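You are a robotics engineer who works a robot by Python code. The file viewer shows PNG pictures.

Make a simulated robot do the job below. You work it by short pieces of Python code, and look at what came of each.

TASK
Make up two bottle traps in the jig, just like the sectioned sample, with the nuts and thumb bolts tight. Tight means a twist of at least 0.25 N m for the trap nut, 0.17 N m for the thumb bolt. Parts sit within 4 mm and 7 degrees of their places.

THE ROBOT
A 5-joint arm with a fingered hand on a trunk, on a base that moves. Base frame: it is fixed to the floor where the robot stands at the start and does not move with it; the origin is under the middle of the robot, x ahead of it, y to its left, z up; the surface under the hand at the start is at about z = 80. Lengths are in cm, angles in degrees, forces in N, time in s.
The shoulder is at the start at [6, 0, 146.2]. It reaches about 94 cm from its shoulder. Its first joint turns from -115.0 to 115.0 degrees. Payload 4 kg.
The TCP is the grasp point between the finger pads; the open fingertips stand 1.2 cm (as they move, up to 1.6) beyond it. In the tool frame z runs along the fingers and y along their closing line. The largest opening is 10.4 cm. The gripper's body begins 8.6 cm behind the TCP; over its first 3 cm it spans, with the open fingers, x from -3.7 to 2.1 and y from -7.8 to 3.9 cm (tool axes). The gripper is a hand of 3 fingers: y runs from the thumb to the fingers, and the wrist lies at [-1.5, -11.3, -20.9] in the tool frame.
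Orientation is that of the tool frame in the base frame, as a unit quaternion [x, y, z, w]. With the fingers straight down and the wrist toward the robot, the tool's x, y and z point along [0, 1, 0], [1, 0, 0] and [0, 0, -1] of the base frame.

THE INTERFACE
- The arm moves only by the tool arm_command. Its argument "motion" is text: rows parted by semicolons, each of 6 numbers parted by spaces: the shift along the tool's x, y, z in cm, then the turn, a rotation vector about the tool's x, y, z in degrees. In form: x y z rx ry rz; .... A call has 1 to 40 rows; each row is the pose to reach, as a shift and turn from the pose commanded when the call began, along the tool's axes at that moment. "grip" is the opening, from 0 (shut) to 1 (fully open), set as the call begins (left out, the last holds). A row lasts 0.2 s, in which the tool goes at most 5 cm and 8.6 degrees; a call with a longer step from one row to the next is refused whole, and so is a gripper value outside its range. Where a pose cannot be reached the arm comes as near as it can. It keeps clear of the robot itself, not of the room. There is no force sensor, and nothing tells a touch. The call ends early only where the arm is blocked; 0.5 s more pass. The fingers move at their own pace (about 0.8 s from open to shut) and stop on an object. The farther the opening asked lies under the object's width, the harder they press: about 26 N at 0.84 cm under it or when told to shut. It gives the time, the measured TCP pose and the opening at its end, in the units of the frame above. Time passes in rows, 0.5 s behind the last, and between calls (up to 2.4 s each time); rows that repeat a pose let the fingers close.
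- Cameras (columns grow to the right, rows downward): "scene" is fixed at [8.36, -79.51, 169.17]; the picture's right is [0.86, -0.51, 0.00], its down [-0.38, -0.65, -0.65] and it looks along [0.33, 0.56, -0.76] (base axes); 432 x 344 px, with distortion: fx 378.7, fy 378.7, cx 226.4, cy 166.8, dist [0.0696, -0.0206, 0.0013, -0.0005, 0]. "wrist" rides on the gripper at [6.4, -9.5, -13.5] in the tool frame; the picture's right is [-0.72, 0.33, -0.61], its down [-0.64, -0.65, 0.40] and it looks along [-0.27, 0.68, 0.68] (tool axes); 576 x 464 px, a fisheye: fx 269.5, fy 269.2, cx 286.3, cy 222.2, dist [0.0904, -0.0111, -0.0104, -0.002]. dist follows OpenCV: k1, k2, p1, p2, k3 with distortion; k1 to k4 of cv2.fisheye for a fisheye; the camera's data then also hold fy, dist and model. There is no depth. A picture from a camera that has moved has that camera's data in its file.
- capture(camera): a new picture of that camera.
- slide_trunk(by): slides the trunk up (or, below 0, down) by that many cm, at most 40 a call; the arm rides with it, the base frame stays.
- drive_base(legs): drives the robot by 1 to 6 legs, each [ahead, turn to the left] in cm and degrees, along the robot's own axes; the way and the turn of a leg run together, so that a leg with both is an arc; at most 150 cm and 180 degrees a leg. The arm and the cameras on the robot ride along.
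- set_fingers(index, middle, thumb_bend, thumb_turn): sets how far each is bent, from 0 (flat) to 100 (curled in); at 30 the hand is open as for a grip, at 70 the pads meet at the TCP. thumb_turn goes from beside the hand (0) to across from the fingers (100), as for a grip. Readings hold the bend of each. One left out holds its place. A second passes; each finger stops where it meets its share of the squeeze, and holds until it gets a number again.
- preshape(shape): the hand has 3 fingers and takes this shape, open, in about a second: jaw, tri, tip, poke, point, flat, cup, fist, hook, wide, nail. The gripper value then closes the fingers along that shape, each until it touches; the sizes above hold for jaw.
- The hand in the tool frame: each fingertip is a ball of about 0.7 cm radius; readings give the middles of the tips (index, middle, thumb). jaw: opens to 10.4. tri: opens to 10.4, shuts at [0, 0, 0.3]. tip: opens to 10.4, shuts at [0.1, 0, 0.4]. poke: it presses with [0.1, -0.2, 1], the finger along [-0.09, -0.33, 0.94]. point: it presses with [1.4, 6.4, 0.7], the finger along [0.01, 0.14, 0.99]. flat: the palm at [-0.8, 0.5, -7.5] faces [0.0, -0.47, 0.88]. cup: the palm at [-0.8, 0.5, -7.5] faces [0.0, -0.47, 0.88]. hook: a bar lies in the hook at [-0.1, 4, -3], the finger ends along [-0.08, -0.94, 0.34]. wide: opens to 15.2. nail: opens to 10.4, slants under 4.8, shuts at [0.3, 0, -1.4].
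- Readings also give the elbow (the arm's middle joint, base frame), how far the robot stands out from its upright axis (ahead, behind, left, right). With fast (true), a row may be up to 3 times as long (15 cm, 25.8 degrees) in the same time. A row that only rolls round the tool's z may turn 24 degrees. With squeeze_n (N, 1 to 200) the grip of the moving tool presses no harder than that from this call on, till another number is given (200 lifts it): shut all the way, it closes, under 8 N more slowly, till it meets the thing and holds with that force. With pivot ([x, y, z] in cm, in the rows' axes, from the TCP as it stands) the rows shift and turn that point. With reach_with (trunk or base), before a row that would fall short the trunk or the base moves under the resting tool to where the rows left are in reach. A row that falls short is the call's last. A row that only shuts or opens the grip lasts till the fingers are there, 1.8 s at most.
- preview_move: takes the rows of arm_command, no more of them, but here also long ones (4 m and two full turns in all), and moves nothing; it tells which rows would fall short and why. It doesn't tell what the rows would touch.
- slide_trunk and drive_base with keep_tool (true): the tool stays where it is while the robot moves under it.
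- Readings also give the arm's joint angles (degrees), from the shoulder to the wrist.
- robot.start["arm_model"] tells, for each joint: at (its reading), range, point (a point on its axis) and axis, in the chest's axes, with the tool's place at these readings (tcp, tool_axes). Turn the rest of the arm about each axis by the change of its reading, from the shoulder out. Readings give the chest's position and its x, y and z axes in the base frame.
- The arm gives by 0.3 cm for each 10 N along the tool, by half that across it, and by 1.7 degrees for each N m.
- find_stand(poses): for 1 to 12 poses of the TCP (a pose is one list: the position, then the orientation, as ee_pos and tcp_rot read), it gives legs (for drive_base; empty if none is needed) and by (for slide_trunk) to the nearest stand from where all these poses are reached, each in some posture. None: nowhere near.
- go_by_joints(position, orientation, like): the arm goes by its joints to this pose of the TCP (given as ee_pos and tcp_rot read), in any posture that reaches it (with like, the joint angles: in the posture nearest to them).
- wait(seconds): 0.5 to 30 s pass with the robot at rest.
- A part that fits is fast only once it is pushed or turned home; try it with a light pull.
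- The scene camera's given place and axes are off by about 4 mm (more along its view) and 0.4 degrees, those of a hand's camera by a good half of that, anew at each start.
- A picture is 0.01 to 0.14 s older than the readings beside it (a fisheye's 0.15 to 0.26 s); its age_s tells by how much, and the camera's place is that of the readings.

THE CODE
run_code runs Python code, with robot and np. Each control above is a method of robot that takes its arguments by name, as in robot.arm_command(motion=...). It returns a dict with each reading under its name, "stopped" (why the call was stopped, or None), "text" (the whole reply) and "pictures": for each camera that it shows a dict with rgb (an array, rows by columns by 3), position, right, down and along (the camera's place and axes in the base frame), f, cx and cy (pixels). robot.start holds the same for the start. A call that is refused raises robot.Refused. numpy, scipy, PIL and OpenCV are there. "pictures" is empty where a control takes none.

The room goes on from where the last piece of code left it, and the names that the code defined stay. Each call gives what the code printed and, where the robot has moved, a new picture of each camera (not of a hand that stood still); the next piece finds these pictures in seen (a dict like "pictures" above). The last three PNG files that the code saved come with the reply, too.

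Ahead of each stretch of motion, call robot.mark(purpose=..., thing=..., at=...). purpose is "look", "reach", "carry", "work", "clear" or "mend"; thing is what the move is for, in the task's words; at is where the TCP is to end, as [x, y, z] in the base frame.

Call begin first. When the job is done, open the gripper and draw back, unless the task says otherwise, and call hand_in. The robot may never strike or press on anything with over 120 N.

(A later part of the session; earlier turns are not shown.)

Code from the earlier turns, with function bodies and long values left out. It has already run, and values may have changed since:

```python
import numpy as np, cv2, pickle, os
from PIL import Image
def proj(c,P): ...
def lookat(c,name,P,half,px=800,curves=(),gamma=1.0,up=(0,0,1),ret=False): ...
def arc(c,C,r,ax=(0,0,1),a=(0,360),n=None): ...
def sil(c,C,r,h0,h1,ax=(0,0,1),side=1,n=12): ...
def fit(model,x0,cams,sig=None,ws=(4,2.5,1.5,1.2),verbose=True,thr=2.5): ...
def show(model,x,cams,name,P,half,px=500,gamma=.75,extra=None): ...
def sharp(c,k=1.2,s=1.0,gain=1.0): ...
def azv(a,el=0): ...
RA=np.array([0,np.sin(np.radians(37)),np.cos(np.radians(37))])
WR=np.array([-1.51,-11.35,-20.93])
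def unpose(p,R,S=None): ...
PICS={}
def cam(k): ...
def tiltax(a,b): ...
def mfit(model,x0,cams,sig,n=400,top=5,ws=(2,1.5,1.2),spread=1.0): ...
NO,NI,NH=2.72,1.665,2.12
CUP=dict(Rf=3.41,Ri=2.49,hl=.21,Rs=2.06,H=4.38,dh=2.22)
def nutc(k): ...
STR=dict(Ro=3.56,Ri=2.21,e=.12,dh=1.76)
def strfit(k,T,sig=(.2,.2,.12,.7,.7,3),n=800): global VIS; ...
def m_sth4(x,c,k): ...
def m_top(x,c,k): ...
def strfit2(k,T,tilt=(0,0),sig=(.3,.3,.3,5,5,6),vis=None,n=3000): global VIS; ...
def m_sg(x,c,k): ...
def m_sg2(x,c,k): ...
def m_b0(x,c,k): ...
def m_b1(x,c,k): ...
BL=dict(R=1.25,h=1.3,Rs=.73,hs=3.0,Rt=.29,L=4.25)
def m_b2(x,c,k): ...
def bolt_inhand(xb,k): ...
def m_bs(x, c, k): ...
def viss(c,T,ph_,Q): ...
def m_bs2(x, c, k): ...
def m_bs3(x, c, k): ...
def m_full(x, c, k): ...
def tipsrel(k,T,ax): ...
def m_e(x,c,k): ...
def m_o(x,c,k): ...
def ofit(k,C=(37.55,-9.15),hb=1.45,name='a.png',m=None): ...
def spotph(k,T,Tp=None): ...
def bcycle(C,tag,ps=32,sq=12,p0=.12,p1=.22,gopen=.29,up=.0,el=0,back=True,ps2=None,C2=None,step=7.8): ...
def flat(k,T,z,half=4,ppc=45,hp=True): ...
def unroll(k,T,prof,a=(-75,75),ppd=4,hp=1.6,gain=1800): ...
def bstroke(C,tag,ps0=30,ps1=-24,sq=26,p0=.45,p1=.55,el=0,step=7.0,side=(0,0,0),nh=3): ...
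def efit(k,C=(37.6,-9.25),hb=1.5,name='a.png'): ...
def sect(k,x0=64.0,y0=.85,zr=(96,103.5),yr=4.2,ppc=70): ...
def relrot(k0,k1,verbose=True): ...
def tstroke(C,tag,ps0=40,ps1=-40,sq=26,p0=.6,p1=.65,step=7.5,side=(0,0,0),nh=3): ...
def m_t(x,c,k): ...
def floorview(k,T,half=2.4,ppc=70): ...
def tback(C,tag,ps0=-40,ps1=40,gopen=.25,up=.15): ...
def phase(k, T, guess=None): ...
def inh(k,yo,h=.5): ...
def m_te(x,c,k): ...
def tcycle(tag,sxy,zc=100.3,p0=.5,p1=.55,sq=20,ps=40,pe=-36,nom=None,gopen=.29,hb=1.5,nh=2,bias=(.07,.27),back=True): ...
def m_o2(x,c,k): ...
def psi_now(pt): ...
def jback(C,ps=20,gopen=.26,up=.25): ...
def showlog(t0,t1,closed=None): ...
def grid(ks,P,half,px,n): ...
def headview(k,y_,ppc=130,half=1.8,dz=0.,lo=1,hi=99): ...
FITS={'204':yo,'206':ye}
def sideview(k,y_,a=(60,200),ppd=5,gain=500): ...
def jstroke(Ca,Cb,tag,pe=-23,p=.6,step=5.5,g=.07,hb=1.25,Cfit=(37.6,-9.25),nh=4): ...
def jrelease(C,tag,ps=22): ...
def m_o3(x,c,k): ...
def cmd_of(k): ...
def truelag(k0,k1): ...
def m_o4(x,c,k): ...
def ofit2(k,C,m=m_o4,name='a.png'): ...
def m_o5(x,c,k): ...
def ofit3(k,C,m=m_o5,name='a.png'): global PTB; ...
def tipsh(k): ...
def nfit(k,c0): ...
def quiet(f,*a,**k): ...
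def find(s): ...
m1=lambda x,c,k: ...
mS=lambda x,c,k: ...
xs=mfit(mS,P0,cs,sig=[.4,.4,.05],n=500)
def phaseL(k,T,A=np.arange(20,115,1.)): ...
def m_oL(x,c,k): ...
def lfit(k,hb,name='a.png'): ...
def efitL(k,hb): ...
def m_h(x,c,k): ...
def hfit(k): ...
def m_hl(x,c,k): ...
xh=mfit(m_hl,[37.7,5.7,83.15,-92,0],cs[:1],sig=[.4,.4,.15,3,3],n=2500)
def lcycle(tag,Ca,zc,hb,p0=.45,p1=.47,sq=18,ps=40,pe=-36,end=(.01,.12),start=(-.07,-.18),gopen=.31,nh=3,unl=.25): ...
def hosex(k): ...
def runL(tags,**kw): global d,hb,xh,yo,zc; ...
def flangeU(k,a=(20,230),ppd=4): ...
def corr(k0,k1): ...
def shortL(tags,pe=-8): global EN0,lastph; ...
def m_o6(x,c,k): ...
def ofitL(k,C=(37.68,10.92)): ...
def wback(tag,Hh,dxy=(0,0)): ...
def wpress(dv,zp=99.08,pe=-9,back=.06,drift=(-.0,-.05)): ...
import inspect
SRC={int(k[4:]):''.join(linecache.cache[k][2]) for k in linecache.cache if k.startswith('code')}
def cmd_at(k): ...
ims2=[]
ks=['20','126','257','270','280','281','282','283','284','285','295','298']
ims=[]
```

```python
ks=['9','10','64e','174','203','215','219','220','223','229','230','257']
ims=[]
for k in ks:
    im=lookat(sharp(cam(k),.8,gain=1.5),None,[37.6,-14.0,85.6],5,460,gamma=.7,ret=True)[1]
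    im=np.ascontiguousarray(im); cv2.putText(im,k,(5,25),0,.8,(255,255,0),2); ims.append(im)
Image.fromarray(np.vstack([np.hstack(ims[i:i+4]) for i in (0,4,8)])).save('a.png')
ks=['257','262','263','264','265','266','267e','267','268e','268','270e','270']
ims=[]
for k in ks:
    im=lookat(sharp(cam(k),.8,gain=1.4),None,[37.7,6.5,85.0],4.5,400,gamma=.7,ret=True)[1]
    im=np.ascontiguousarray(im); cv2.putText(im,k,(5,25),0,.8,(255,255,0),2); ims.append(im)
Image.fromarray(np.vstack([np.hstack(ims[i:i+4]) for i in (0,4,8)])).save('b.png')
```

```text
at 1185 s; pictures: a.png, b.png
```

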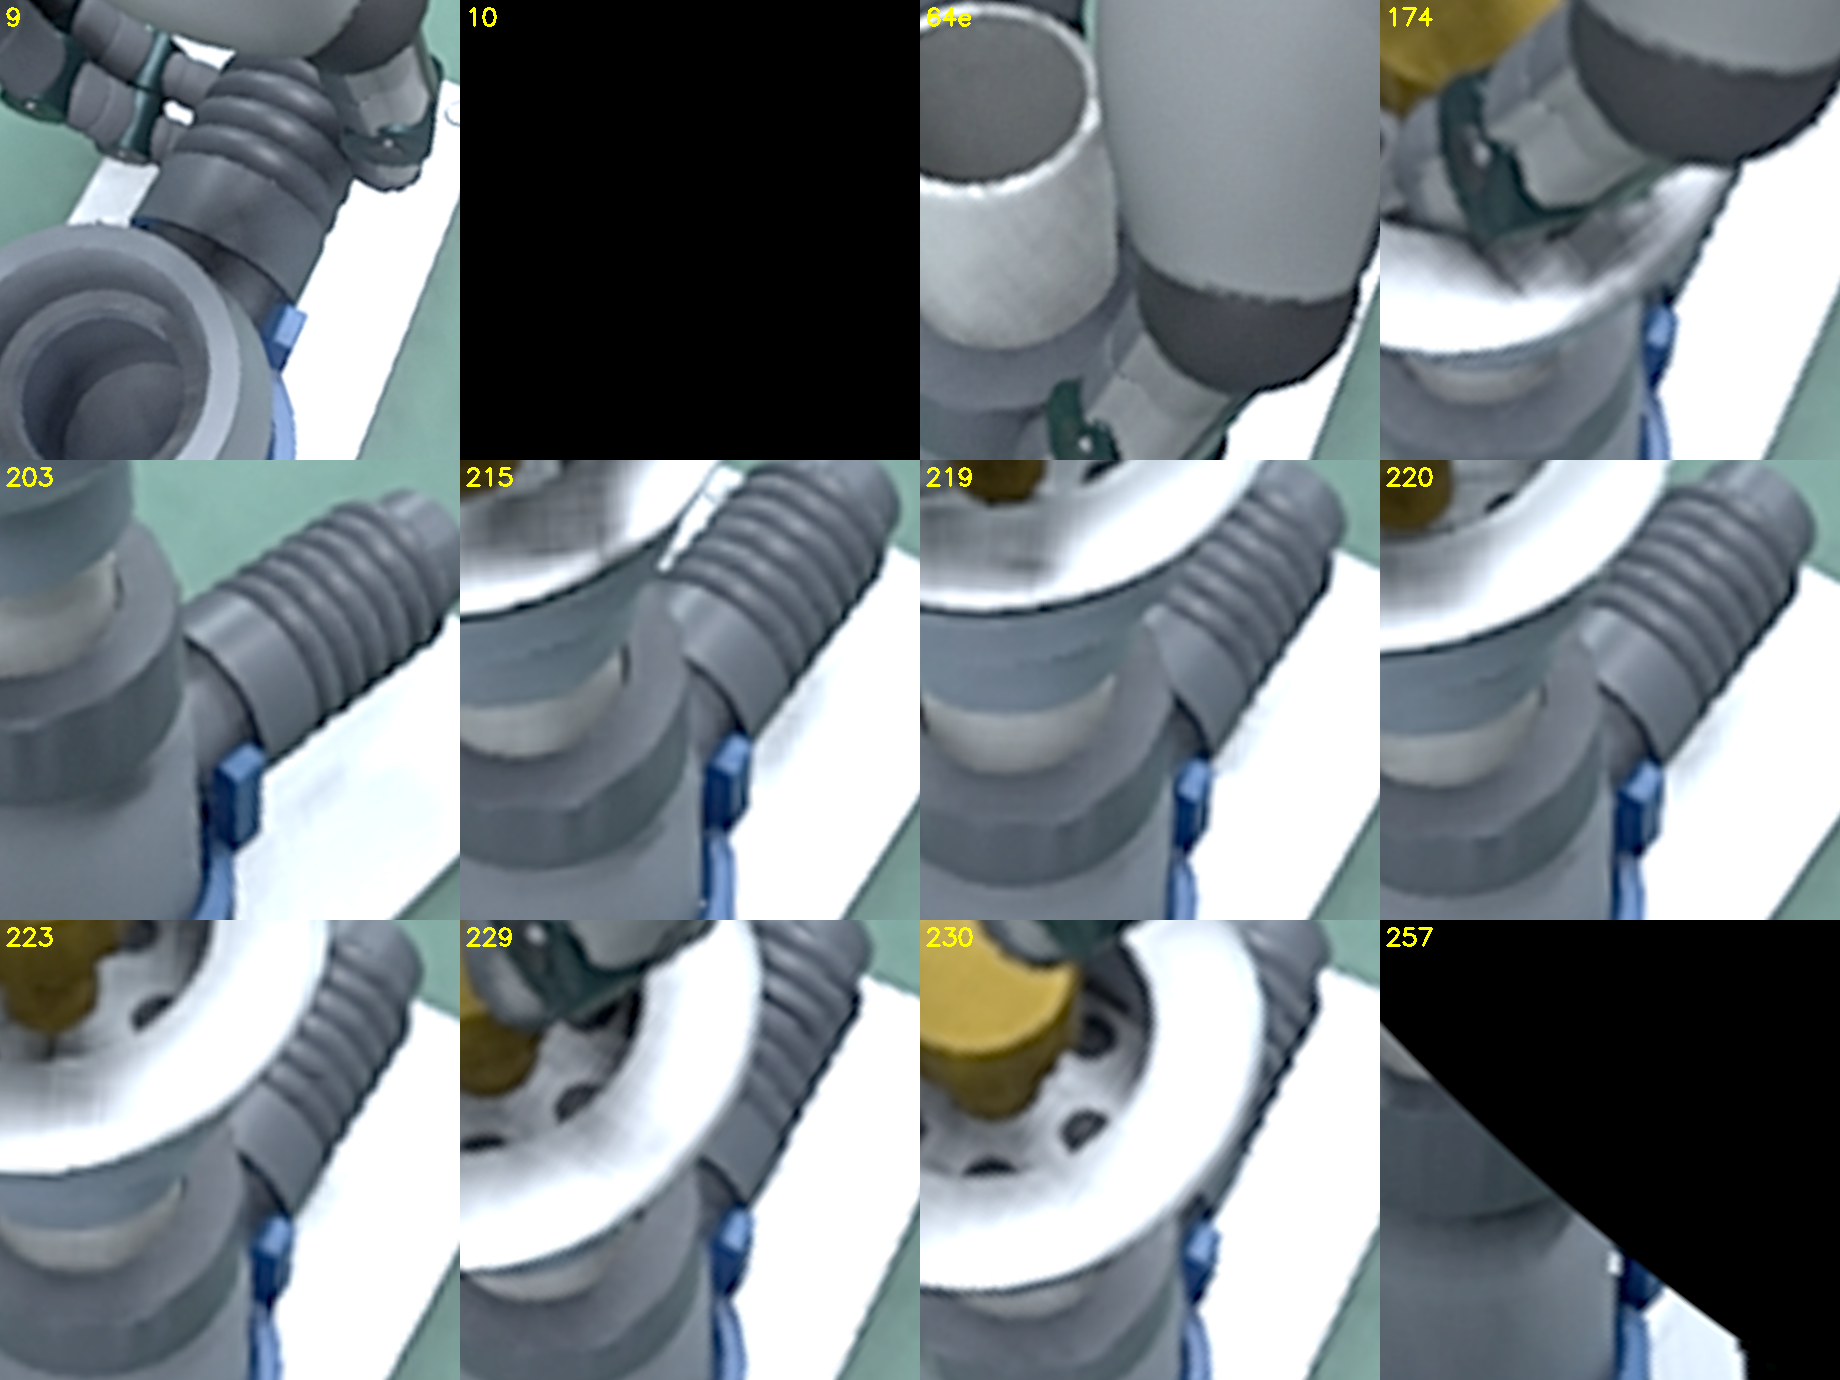

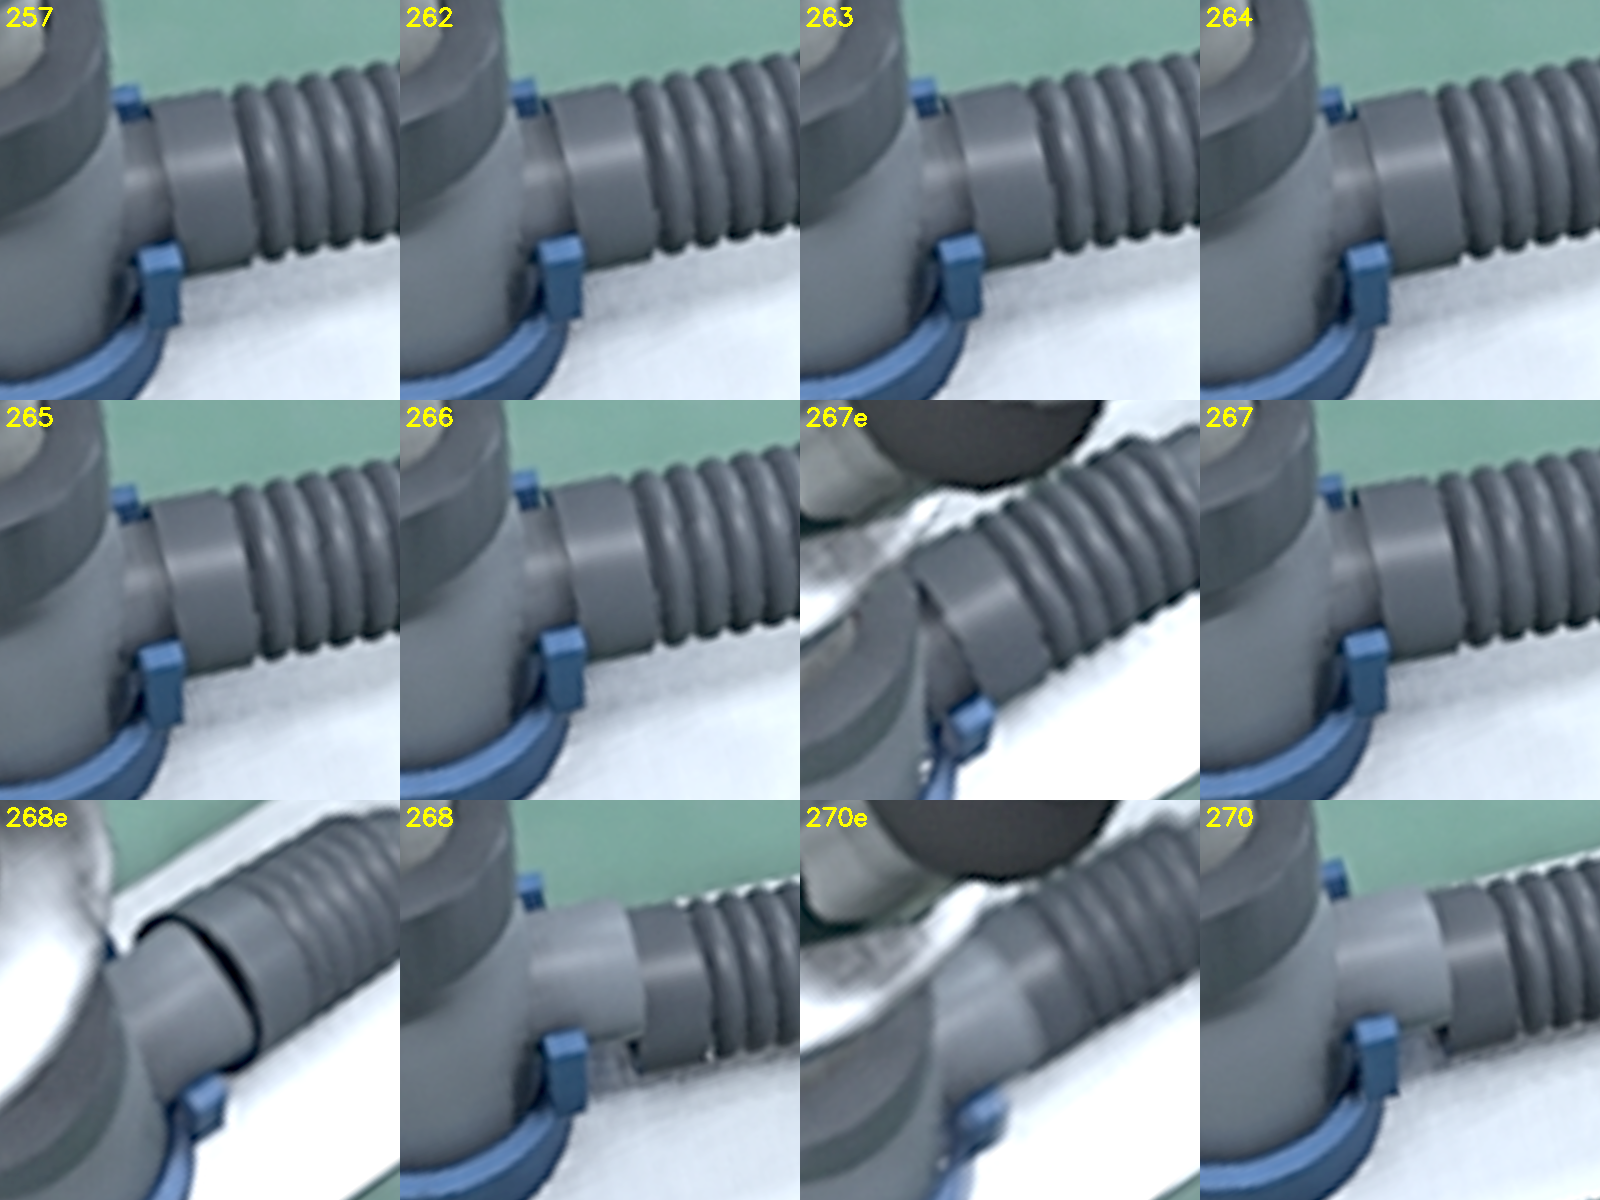

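```python
def m_tail(x,c,k):
    h=azv(x[3],x[4]); T=np.array(x[:3])
    return [arc(c,T,1.3,h,(0,360)),arc(c,T,1.59,h,(120,240)),sil(c,T,2.03,-5.5,-1.8,h,1,8),sil(c,T,2.03,-5.5,-1.8,h,-1,8)]
ks=[k for k in ['s10','s15','s20','s70','s126','s203','s223','s230','s257','s298'] if k in PICS]
ims=[]
for k in ks:
    z=fit(m_tail,[37.45,-20.25,85.6,-91,0],[cam(k)],sig=[.3,.3,.01,1.5,.3],ws=(3,2,1.5,1.2),verbose=False); print(k,z.round(2))
    im=np.ascontiguousarray(lookat(sharp(cam(k),.8,gain=1.4),None,[37.5,-16.5,85.6],6,360,gamma=.7,ret=True)[1]); cv2.putText(im,k,(5,25),0,.8,(255,255,0),2); ims.append(im)
while len(ims)%5: ims.append(np.zeros_like(ims[0]))
Image.fromarray(np.vstack([np.hstack(ims[i:i+5]) for i in range(0,len(ims),5)])).save('a.png')
for k in ['286','290','292','295','296','297','298']: print(k,hosex(k).round(2))
zh=hosex('298'); show(m_hl,zh,[cam('298'),cam('s298')],'b.png',[38.3,3,83.2],7,700,gamma=.6)
```

```text
s10 [ 37.42 -20.52  85.6  -90.91   0.  ]
s15 [ 37.42 -20.52  85.6  -90.91   0.  ]
s20 [ 37.42 -20.52  85.6  -90.86   0.  ]
s70 [ 37.39 -20.94  85.6  -90.86  -0.03]
s126 [ 37.56 -20.88  85.6  -90.24  -0.02]
s203 [ 37.4  -20.94  85.6  -90.9   -0.04]
s223 [ 37.47 -20.89  85.6  -90.44  -0.04]
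s230 [ 37.51 -20.96  85.6  -90.55  -0.04]
s257 [ 37.52 -20.96  85.6  -90.55  -0.04]
s298 [ 37.52 -20.96  85.6  -90.5   -0.04]
286 [ 38.43   5.74  83.22 -90.86   0.69]
290 [ 38.39   5.79  83.21 -90.84   0.58]
292 [ 38.44   5.69  83.22 -90.1    0.76]
295 [ 38.37   5.99  83.21 -90.75   0.58]
296 [ 38.38   5.85  83.22 -91.39   0.62]
297 [ 38.38   5.8   83.22 -90.88   0.76]
298 [ 38.39   6.09  83.22 -90.83   0.69]
at 1185 s; pictures: a.png, b.png
```

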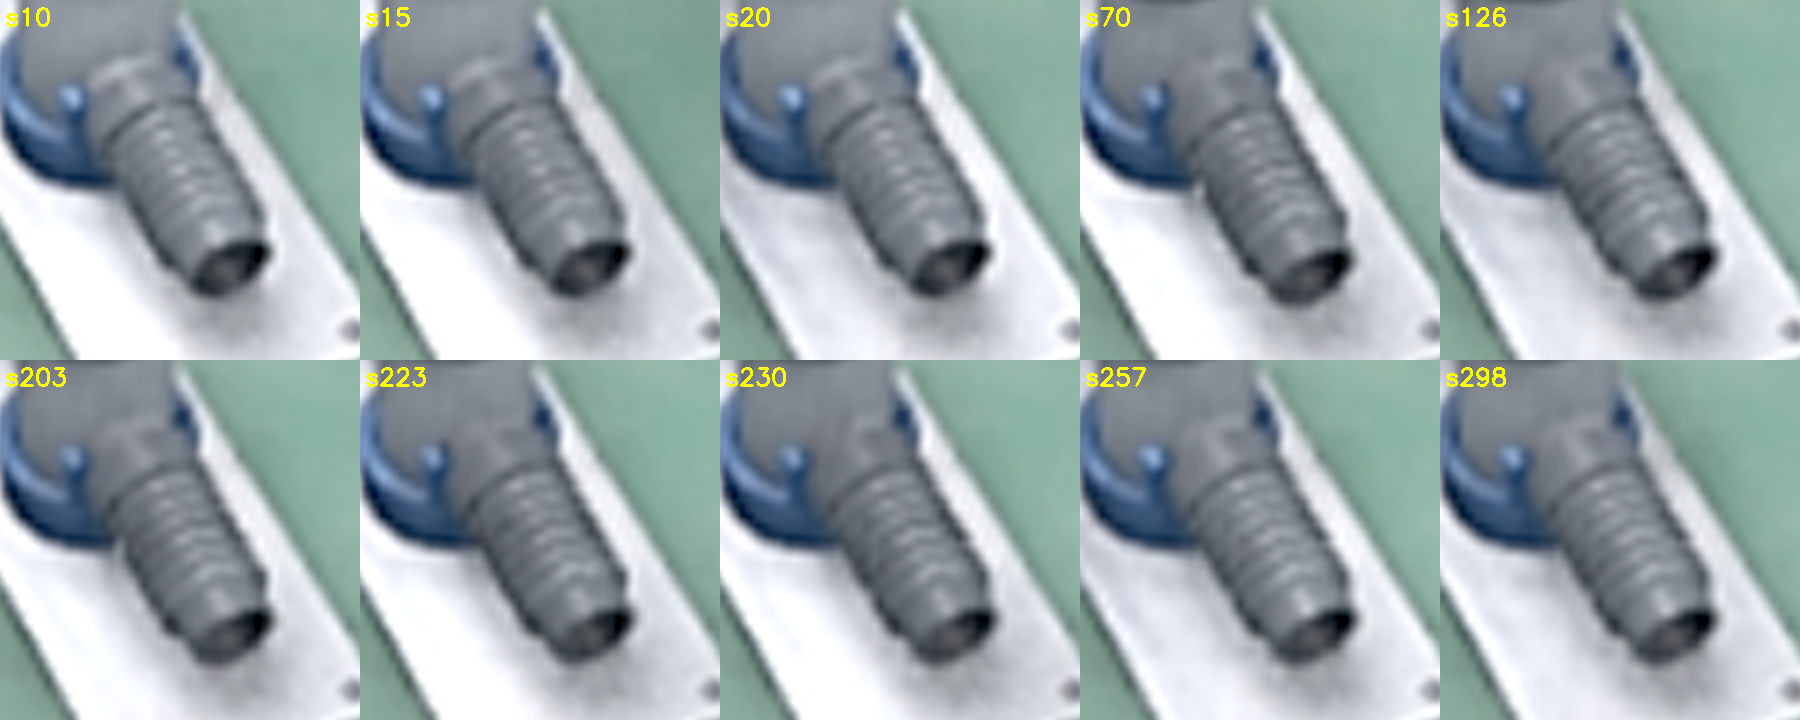

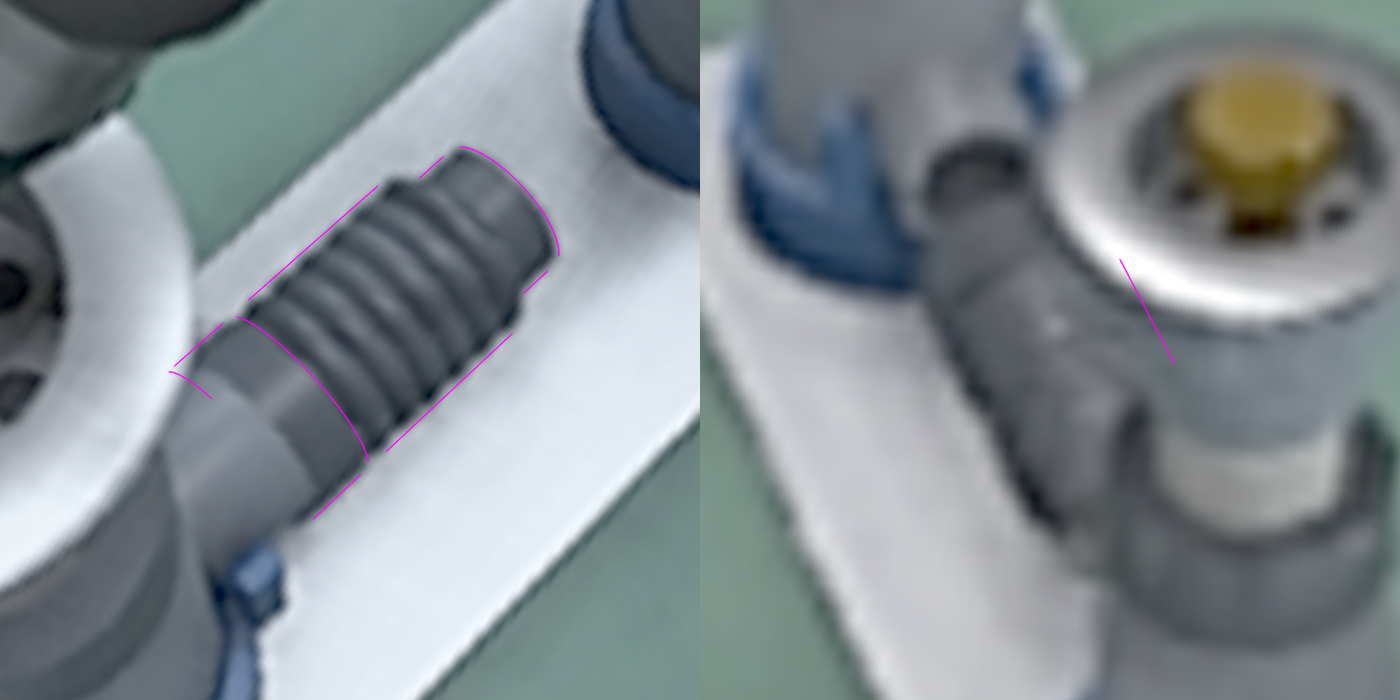

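```python
def m_seat(x,c,k):
    B=np.array(x[:3]); ax=tiltax(x[3],x[4]); h=azv(x[5]); h=h-ax*(h@ax); h/=np.linalg.norm(h)
    h2=h+x[7]*np.pi/180*ax; h2/=np.linalg.norm(h2)
    C=B+4.5*ax+x[6]*h; Lc,Rc=1.655,2.02
    L=[sil(c,C,Rc,.6,1.5,h2,1,5),sil(c,C,Rc,.3,1.5,h2,-1,6),arc(c,C,Rc,h2,AA),arc(c,C+Lc*h2,Rc,h2,(-65,65)),sil(c,C,2.03,2.2,5.8,h2,1,8),sil(c,C,2.03,2.2,5.8,h2,-1,8)]
    if TAIL: L+=[arc(c,C+7.52*h2,1.59,h2,(-70,70))]
    L+=[arc(c,B+10.9*ax,NI,ax,(-80,60)),arc(c,B+10.9*ax,NO-.08,ax,(-90,60)),arc(c,B+(10.9-NH+.05)*ax,NO,ax,(-70,60)),sil(c,B,2.78,3,6.5,ax,side=-1),arc(c,np.r_[B[:2],81.12],3.56,a=(-70,20))]
    return L
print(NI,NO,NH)
AA=(-50,50); TAIL=False
ims=[]
for k,y0 in [('203',-9.12),('202',-9.12),('220',-9.12),('222',-9.12),('257',10.88),('264',10.88)]:
    cs=[cam(k)]
    z=mfit(m_seat,[37.62,y0,81.12,0,0,-91,3.7,0],cs,sig=[.15,.15,.06,1,1,1.5,.25,1],n=800,top=4); print(k,'mouth from axis %.2f'%z[6])
    im=np.ascontiguousarray(lookat(sharp(cs[0],.8,gain=1.4),None,[37.6,y0-3,86],7,600,curves=m_seat(z,cs[0],0),gamma=.7,ret=True)[1]); cv2.putText(im,k,(5,25),0,.8,(255,255,0),2); ims.append(im)
Image.fromarray(np.vstack([np.hstack(ims[:3]),np.hstack(ims[3:])])).save('a.png')
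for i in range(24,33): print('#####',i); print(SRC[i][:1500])
```

```text
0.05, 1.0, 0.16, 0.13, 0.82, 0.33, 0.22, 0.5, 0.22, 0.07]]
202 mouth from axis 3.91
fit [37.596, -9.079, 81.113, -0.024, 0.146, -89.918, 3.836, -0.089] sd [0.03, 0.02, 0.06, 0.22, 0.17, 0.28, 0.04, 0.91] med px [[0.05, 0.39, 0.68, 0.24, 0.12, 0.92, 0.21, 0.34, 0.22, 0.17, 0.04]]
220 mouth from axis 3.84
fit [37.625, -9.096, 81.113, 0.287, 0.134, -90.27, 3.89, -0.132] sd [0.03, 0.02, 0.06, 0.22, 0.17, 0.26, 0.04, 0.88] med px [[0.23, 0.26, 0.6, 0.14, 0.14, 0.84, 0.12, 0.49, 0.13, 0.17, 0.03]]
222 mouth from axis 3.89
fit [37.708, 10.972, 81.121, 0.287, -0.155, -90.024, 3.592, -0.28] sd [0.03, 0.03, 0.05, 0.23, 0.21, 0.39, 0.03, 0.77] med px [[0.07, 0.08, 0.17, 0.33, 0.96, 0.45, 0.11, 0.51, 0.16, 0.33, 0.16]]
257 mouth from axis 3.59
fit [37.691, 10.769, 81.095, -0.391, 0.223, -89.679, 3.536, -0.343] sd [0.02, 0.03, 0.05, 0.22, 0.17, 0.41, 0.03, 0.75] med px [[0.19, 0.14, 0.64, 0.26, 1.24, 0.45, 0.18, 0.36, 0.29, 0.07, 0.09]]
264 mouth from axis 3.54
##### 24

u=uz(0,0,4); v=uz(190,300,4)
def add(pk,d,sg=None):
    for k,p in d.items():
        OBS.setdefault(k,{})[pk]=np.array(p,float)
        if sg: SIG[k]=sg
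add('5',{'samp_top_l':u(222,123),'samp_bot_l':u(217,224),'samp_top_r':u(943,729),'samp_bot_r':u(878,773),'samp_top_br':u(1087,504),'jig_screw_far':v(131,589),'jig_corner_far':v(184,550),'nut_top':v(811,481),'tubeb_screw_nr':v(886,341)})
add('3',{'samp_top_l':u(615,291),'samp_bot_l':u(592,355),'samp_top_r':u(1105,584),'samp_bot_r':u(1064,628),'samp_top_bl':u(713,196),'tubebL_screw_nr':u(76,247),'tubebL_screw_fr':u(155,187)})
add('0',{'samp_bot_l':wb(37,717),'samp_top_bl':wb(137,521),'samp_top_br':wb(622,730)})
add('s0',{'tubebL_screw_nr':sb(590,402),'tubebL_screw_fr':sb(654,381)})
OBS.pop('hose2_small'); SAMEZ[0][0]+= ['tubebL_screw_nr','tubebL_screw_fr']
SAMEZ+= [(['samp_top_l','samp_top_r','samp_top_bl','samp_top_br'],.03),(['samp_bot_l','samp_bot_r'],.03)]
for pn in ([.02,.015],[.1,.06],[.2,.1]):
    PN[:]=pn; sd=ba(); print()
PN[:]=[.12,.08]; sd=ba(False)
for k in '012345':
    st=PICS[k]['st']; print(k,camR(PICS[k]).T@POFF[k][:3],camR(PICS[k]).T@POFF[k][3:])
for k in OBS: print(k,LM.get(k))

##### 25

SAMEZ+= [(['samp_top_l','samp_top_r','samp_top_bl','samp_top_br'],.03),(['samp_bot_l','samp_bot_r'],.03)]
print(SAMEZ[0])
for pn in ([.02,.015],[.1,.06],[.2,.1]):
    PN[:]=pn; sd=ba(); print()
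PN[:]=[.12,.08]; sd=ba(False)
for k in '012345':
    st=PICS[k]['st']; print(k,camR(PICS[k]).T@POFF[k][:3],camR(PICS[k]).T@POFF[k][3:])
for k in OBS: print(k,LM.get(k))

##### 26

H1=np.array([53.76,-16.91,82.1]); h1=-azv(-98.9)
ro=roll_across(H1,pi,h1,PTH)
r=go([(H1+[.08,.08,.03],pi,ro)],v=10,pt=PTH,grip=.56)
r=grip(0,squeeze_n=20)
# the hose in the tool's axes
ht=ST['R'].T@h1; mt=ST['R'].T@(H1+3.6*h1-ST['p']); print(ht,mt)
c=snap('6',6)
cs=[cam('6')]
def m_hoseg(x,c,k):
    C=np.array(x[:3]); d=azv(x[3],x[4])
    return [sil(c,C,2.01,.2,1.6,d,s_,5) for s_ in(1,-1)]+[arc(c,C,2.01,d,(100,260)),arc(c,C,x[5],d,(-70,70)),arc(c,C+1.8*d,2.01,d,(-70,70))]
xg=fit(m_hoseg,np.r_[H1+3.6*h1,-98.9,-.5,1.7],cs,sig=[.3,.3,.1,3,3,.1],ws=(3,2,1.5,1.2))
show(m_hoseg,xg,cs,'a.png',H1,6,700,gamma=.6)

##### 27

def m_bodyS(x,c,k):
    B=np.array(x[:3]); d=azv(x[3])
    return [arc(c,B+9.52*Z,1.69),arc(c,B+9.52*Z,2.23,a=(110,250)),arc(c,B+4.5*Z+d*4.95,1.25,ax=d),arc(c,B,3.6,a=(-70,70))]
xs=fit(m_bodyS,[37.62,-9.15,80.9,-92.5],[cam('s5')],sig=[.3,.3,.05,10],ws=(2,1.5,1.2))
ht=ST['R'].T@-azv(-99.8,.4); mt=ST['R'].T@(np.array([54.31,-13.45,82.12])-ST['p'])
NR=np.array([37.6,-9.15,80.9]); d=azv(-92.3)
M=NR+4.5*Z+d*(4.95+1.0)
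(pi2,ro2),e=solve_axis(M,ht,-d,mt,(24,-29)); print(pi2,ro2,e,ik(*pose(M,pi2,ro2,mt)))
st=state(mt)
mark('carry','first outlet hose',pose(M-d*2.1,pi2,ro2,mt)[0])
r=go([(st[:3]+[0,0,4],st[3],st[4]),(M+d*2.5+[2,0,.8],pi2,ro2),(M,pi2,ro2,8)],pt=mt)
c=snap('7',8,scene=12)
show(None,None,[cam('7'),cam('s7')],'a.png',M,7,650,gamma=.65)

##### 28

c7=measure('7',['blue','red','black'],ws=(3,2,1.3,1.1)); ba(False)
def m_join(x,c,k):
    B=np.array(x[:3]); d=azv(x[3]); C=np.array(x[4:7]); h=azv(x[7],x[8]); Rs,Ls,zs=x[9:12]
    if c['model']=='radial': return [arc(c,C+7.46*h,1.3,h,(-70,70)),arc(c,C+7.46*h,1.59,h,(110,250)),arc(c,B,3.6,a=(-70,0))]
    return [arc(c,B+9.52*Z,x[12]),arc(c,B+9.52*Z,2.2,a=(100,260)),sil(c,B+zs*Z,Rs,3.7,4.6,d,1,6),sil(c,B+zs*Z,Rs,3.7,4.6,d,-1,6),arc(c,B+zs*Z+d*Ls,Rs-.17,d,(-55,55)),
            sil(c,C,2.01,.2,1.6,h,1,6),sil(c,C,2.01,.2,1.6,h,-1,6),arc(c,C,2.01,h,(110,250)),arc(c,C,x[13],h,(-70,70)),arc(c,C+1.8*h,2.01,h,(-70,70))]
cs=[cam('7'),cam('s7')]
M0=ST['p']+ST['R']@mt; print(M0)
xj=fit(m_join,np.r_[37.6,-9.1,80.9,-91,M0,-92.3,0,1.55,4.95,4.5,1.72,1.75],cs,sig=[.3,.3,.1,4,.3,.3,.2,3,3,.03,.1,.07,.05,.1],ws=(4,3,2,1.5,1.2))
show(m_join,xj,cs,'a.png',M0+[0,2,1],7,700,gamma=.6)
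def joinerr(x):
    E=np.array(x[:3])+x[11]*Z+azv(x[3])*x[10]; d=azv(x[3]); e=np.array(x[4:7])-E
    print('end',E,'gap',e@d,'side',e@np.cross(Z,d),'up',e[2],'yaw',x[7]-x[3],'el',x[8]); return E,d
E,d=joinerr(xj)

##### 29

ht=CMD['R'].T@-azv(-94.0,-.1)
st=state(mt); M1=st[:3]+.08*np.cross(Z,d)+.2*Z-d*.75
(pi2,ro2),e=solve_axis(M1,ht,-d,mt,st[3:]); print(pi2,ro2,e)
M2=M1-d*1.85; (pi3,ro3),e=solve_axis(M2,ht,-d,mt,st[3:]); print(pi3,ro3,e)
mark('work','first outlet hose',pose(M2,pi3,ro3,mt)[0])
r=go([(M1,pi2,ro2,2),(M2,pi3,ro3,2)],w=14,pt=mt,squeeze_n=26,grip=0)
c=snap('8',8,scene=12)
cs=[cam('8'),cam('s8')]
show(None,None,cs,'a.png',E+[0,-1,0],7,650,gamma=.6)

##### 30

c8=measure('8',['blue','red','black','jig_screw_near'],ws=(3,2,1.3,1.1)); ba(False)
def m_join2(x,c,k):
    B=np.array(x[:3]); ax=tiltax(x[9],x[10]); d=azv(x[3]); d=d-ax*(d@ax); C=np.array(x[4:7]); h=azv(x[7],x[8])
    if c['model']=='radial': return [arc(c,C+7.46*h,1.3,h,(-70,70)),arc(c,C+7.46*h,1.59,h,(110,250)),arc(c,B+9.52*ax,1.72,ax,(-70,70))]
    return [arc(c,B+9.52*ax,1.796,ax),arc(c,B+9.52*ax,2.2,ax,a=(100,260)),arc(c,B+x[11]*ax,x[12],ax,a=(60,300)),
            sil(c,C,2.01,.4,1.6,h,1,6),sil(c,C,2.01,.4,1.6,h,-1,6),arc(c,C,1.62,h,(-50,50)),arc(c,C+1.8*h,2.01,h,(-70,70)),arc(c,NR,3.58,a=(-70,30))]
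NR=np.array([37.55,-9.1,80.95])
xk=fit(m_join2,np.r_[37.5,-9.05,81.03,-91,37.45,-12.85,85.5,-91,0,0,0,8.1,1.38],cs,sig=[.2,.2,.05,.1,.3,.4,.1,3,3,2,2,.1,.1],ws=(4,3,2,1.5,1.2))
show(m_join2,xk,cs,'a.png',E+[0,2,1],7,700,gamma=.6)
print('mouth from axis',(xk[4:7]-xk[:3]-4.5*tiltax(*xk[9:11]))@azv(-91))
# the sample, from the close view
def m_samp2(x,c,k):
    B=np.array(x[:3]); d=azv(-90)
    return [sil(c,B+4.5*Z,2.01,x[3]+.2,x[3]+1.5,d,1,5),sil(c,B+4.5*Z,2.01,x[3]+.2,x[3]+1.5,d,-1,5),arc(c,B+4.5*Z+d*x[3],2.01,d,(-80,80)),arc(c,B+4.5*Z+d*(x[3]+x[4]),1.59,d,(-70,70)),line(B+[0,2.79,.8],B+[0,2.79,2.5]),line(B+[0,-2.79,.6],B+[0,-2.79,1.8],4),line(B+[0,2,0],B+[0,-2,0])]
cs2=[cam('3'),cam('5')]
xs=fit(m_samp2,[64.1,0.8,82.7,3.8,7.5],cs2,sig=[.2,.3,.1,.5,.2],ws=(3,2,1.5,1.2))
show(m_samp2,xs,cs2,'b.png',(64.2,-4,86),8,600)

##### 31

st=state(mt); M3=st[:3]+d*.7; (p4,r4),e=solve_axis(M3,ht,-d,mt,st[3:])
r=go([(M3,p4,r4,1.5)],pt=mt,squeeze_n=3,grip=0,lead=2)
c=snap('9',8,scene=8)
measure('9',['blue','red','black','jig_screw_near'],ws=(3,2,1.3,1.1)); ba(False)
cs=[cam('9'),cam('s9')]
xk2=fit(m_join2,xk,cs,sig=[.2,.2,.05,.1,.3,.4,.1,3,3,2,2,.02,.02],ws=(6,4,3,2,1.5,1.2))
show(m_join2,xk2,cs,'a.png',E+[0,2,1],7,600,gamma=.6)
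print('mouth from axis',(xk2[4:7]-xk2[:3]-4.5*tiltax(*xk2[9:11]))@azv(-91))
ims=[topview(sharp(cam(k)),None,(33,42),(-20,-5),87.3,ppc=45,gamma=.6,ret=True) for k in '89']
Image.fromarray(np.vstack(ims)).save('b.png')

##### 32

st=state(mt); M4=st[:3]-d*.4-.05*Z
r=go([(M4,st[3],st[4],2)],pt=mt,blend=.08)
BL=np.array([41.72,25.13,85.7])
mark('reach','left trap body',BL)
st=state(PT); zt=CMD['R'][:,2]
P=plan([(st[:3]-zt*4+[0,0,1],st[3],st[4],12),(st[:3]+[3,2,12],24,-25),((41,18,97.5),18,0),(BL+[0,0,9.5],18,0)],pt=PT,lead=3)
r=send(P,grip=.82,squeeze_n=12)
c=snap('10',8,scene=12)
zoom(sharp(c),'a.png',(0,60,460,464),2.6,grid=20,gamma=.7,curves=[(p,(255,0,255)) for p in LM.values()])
at 1185 s; pictures: a.png
```

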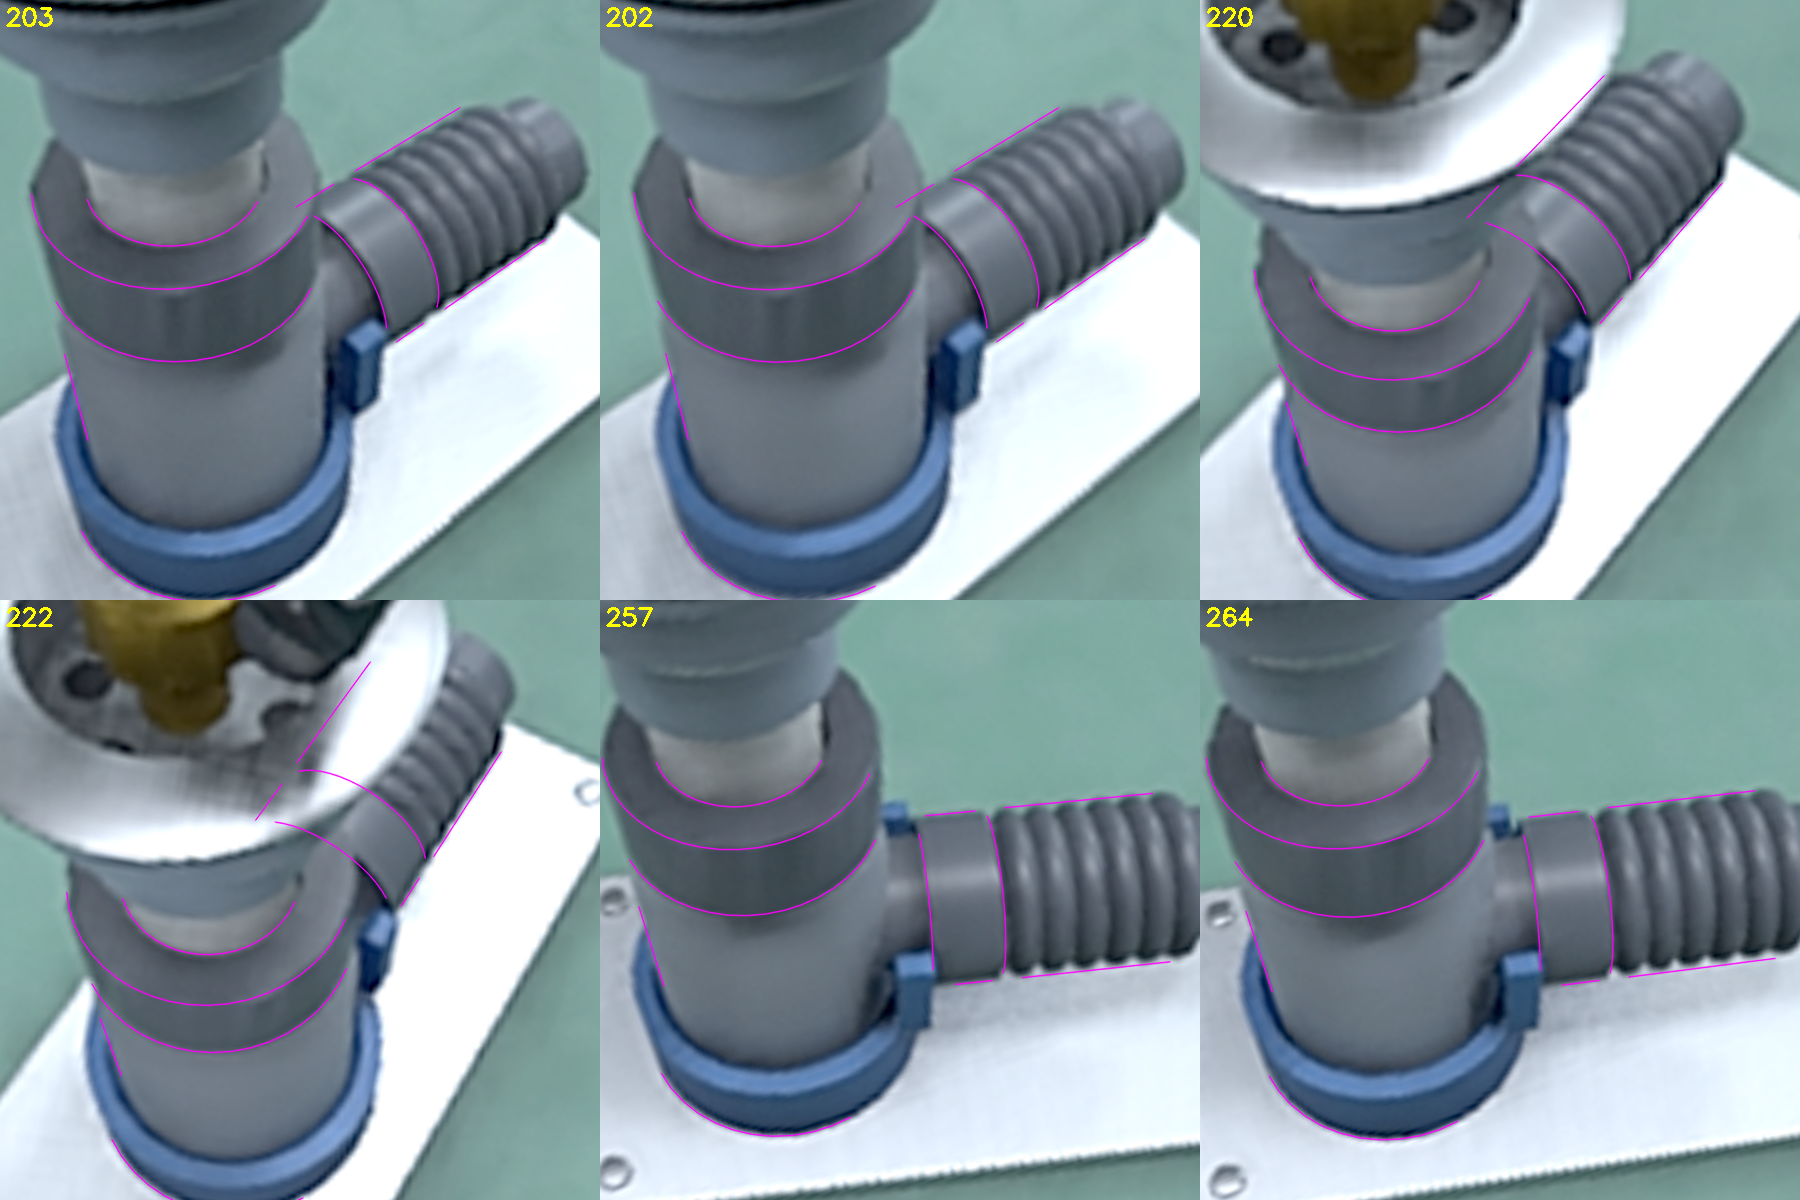

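```python
prev=None
for k in [k for k in PICS if k.startswith('s') and 'st' in PICS[k] and PICS[k]['st']['t']>70 and 'f32' in PICS[k]]:
    try: z=fit(m_tail,[37.45,-20.7,85.6,-91,0],[cam(k)],sig=[.3,.3,.01,1.5,.3],ws=(2,1.5,1.2),verbose=False)
    except Exception as e: continue
    if prev is None or np.abs(z[:2]-prev[:2]).max()>.07: print(k,round(PICS[k]['st']['t']),z[:2].round(2),end=' | '); prev=z
print()
ks=[k for k in PICS if not k.startswith('s') and 'st' in PICS[k]]
D=sorted([(np.linalg.norm(cam(k)['position']-[64.1,-3,87]),k) for k in ks])
print([(round(a),k,proj(cam(k),[64.1,-3,87.2])[0].round().tolist()) for a,k in D[:40]])
```

```text
s23 71 [ 37.57 -20.19] | s24 74 [ 37.59 -20.33] | s26 78 [ 37.58 -20.42] | s46 141 [ 37.39 -20.33] | s48 152 [ 37.61 -20.35] | s50 168 [ 37.46 -20.35] | s66 282 [ 37.54 -20.36] | s67e 286 [ 37.21 -21.05] | s68 293 [ 37.39 -20.96] | s75 310 [ 37.52 -21.03] | s78 316 [ 37.34 -20.4 ] | s79 319 [ 37.5 -20.9] | s146 594 [ 37.58 -20.77] | s149 603 [ 37.67 -20.91] | s150 607 [ 37.32 -20.91] | s151 611 [ 37.6  -20.97] | s171 651 [ 37.51 -20.98] | s172 654 [ 37.38 -20.77] | s173 656 [ 37.51 -21.  ] | s174 659 [ 37.33 -21.03] | s175 662 [ 37.35 -20.91] | s179 684 [ 37.35 -21.15] | s180 688 [ 37.47 -20.91] | s182 694 [ 37.55 -20.86] | s183 696 [ 37.4  -21.01] | s185e 702 [ 37.25 -20.9 ] | s185 704 [ 37.39 -21.06] | s186 711 [ 37.3  -20.93] | s187 717 [ 37.4  -20.97] | s188 724 [ 37.32 -20.94] | s189 731 [ 37.42 -21.01] | s191 745 [ 37.55 -20.95] | s192 751 [ 37.39 -20.93] | s196 778 [ 37.48 -20.96] | s203 824 [ 37.38 -20.96] | s206 839 [ 37.28 -20.95] | s207 841 [ 37.4  -20.88] | s208 845 [ 37.31 -20.98] | s209 848 [ 37.47 -20.93] | s210 850 [ 37.56 -20.84] | s211 852 [ 37.44 -20.86] | s213e 860 [ 37.24 -21.01] | s213 864 [ 37.36 -20.88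] | s214e 867 [ 37.24 -20.92] | s214 870 [ 37.36 -20.92] | s216 873 [ 37.41 -21.  ] | s217 875 [ 37.42 -21.18] | s218 876 [ 37.42 -21.25] | s219 879 [ 37.49 -21.33] | s220 884 [ 37.55 -20.94] | s222 888 [ 37.46 -20.9 ] | s224 894 [ 37.48 -20.99] | s225 896 [ 37.4  -20.97] | s226 898 [ 37.23 -20.94] | s227 901 [ 37.38 -20.96] | s229 907 [ 37.37 -20.65] | s230 910 [ 37.5  -20.98] | 
[(19, '151', [66.0, -31.0]), (19, '6', [222.0, -7.0]), (20, '152', [48.0, -25.0]), (20, '152b', [48.0, -25.0]), (20, '154', [46.0, -22.0]), (20, '155', [44.0, -18.0]), (20, '156', [44.0, -18.0]), (20, '153', [44.0, -22.0]), (20, '157', [38.0, 3.0]), (21, '148', [-415.0, 27.0]), (21, '149', [-417.0, 24.0]), (21, '5', [196.0, 43.0]), (22, '158', [33.0, 37.0]), (22, '147', [-353.0, 98.0]), (22, '142', [-455.0, 104.0]), (22, '143', [-455.0, 105.0]), (23, '137', [-436.0, 81.0]), (23, '138', [-431.0, 83.0]), (23, '144', [-430.0, 131.0]), (23, '139', [-447.0, 112.0]), (23, '140', [-446.0, 112.0]), (24, '150', [137.0, 24.0]), (24, '141', [-355.0, 147.0]), (24, '136', [-375.0, 126.0]), (25, '242', [468.0, 384.0]), (25, '243', [465.0, 384.0]), (25, '244', [465.0, 384.0]), (25, '245', [463.0, 383.0]), (26, '146', [159.0, 23.0]), (26, '145', [160.0, 23.0]), (26, '241', [431.0, 398.0]), (27, '16', [384.0, 157.0]), (27, '21', [-133.0, 79.0]), (27, '246', [424.0, 387.0]), (27, '15', [286.0, 130.0]), (30, '2', [-72.0, 2.0]), (33, '9', [372.0, -33.0]), (33, '8', [373.0, -27.0]), (33, '7', [348.0, -59.0]), (35, '1', [-48.0, 95.0])]
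at 1185 s; pictures: none, as the robot has not moved
```

```python
CAMP=np.array([6.4,-9.5,-13.5])
def handcurves(st):
    p,R=st['p'],st['R']; T=lambda X:p+np.array(X,float)@R.T
    box=[[-3.7,-7.8,-8.6],[2.1,-7.8,-8.6],[2.1,3.9,-8.6],[-3.7,3.9,-8.6],[-3.7,-7.8,-8.6]]
    return [T(box),T([WR,WR+RA*23]),T([CAMP,CAMP+2*np.array([-.27,.68,.68])])]
ims=[]
for k in ['s9','s20','s150','s151','s298','s242','s126','s5']:
    st=PICS[k]['st']; c=cam(k); P0=st['p']+st['R']@[0,-6,-11]
    cv=handcurves(st)+[arc(c,st['p']+st['R']@CAMP,2.5,c['along']),arc(c,st['p']+st['R']@WR,4.5,c['along'])]
    im=np.ascontiguousarray(lookat(sharp(c,.8,gain=1.5),None,P0,17,470,curves=cv,gamma=.7,ret=True)[1]); cv2.putText(im,k,(5,25),0,.8,(255,255,0),2); ims.append(im)
Image.fromarray(np.vstack([np.hstack(ims[:4]),np.hstack(ims[4:])])).save('a.png')
for k in ['9','20','149','150','151']:
    st=PICS[k]['st']; rim=np.array([[37.6,-9.1,98.9]+3.41*azv(a) for a in range(0,360,10)]); L=(rim-st['p'])@st['R']
    i=np.argmin(np.linalg.norm(L-CAMP,axis=1)); t=np.clip((L-WR)@RA,-5,16); dd=np.linalg.norm(L-WR-np.outer(t,RA),axis=1); j=np.argmin(dd)
    print(k,'cam',(st['p']+st['R']@CAMP).round(1),'d cam',np.linalg.norm(L[i]-CAMP).round(1),L[i].round(1),'d axis',dd[j].round(1),L[j].round(1),np.round(unpose(st['p'],st['R']),1))
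```

```text
9 cam [ 35.1  -8.7 101.3] d cam 2.5 [  6.8  -9.1 -11.1] d axis 4.2 [  2.6  -5.8 -12.4] [-26.4  27.1 -31.7  -0. ]
20 cam [27.2  9.8 99. ] d cam 18.2 [-10.   -1.7 -13.5] d axis 9.1 [ -9.8  -1.1 -13.5] [ 4.8 -2.4  2.2 -0.1]
149 cam [ 59.2 -21.6  94.5] d cam 22.0 [  6.5 -30.6 -19.7] d axis 18.6 [  5.3 -30.8 -19.7] [-30.1  -4.7  -0.3   0. ]
150 cam [42.6 -7.8 96.7] d cam 2.9 [  5.  -10.5 -15.8] d axis 3.6 [  0.7 -11.1 -15.8] [-24.1  -8.3  -3.   -0.2]
151 cam [ 49.1 -12.1  94.3] d cam 9.7 [  5.3 -17.9 -18.2] d axis 8.4 [  2.5 -18.5 -18.2] [-25.6  -1.4  -3.8   0.1]
at 1185 s; pictures: a.png
```

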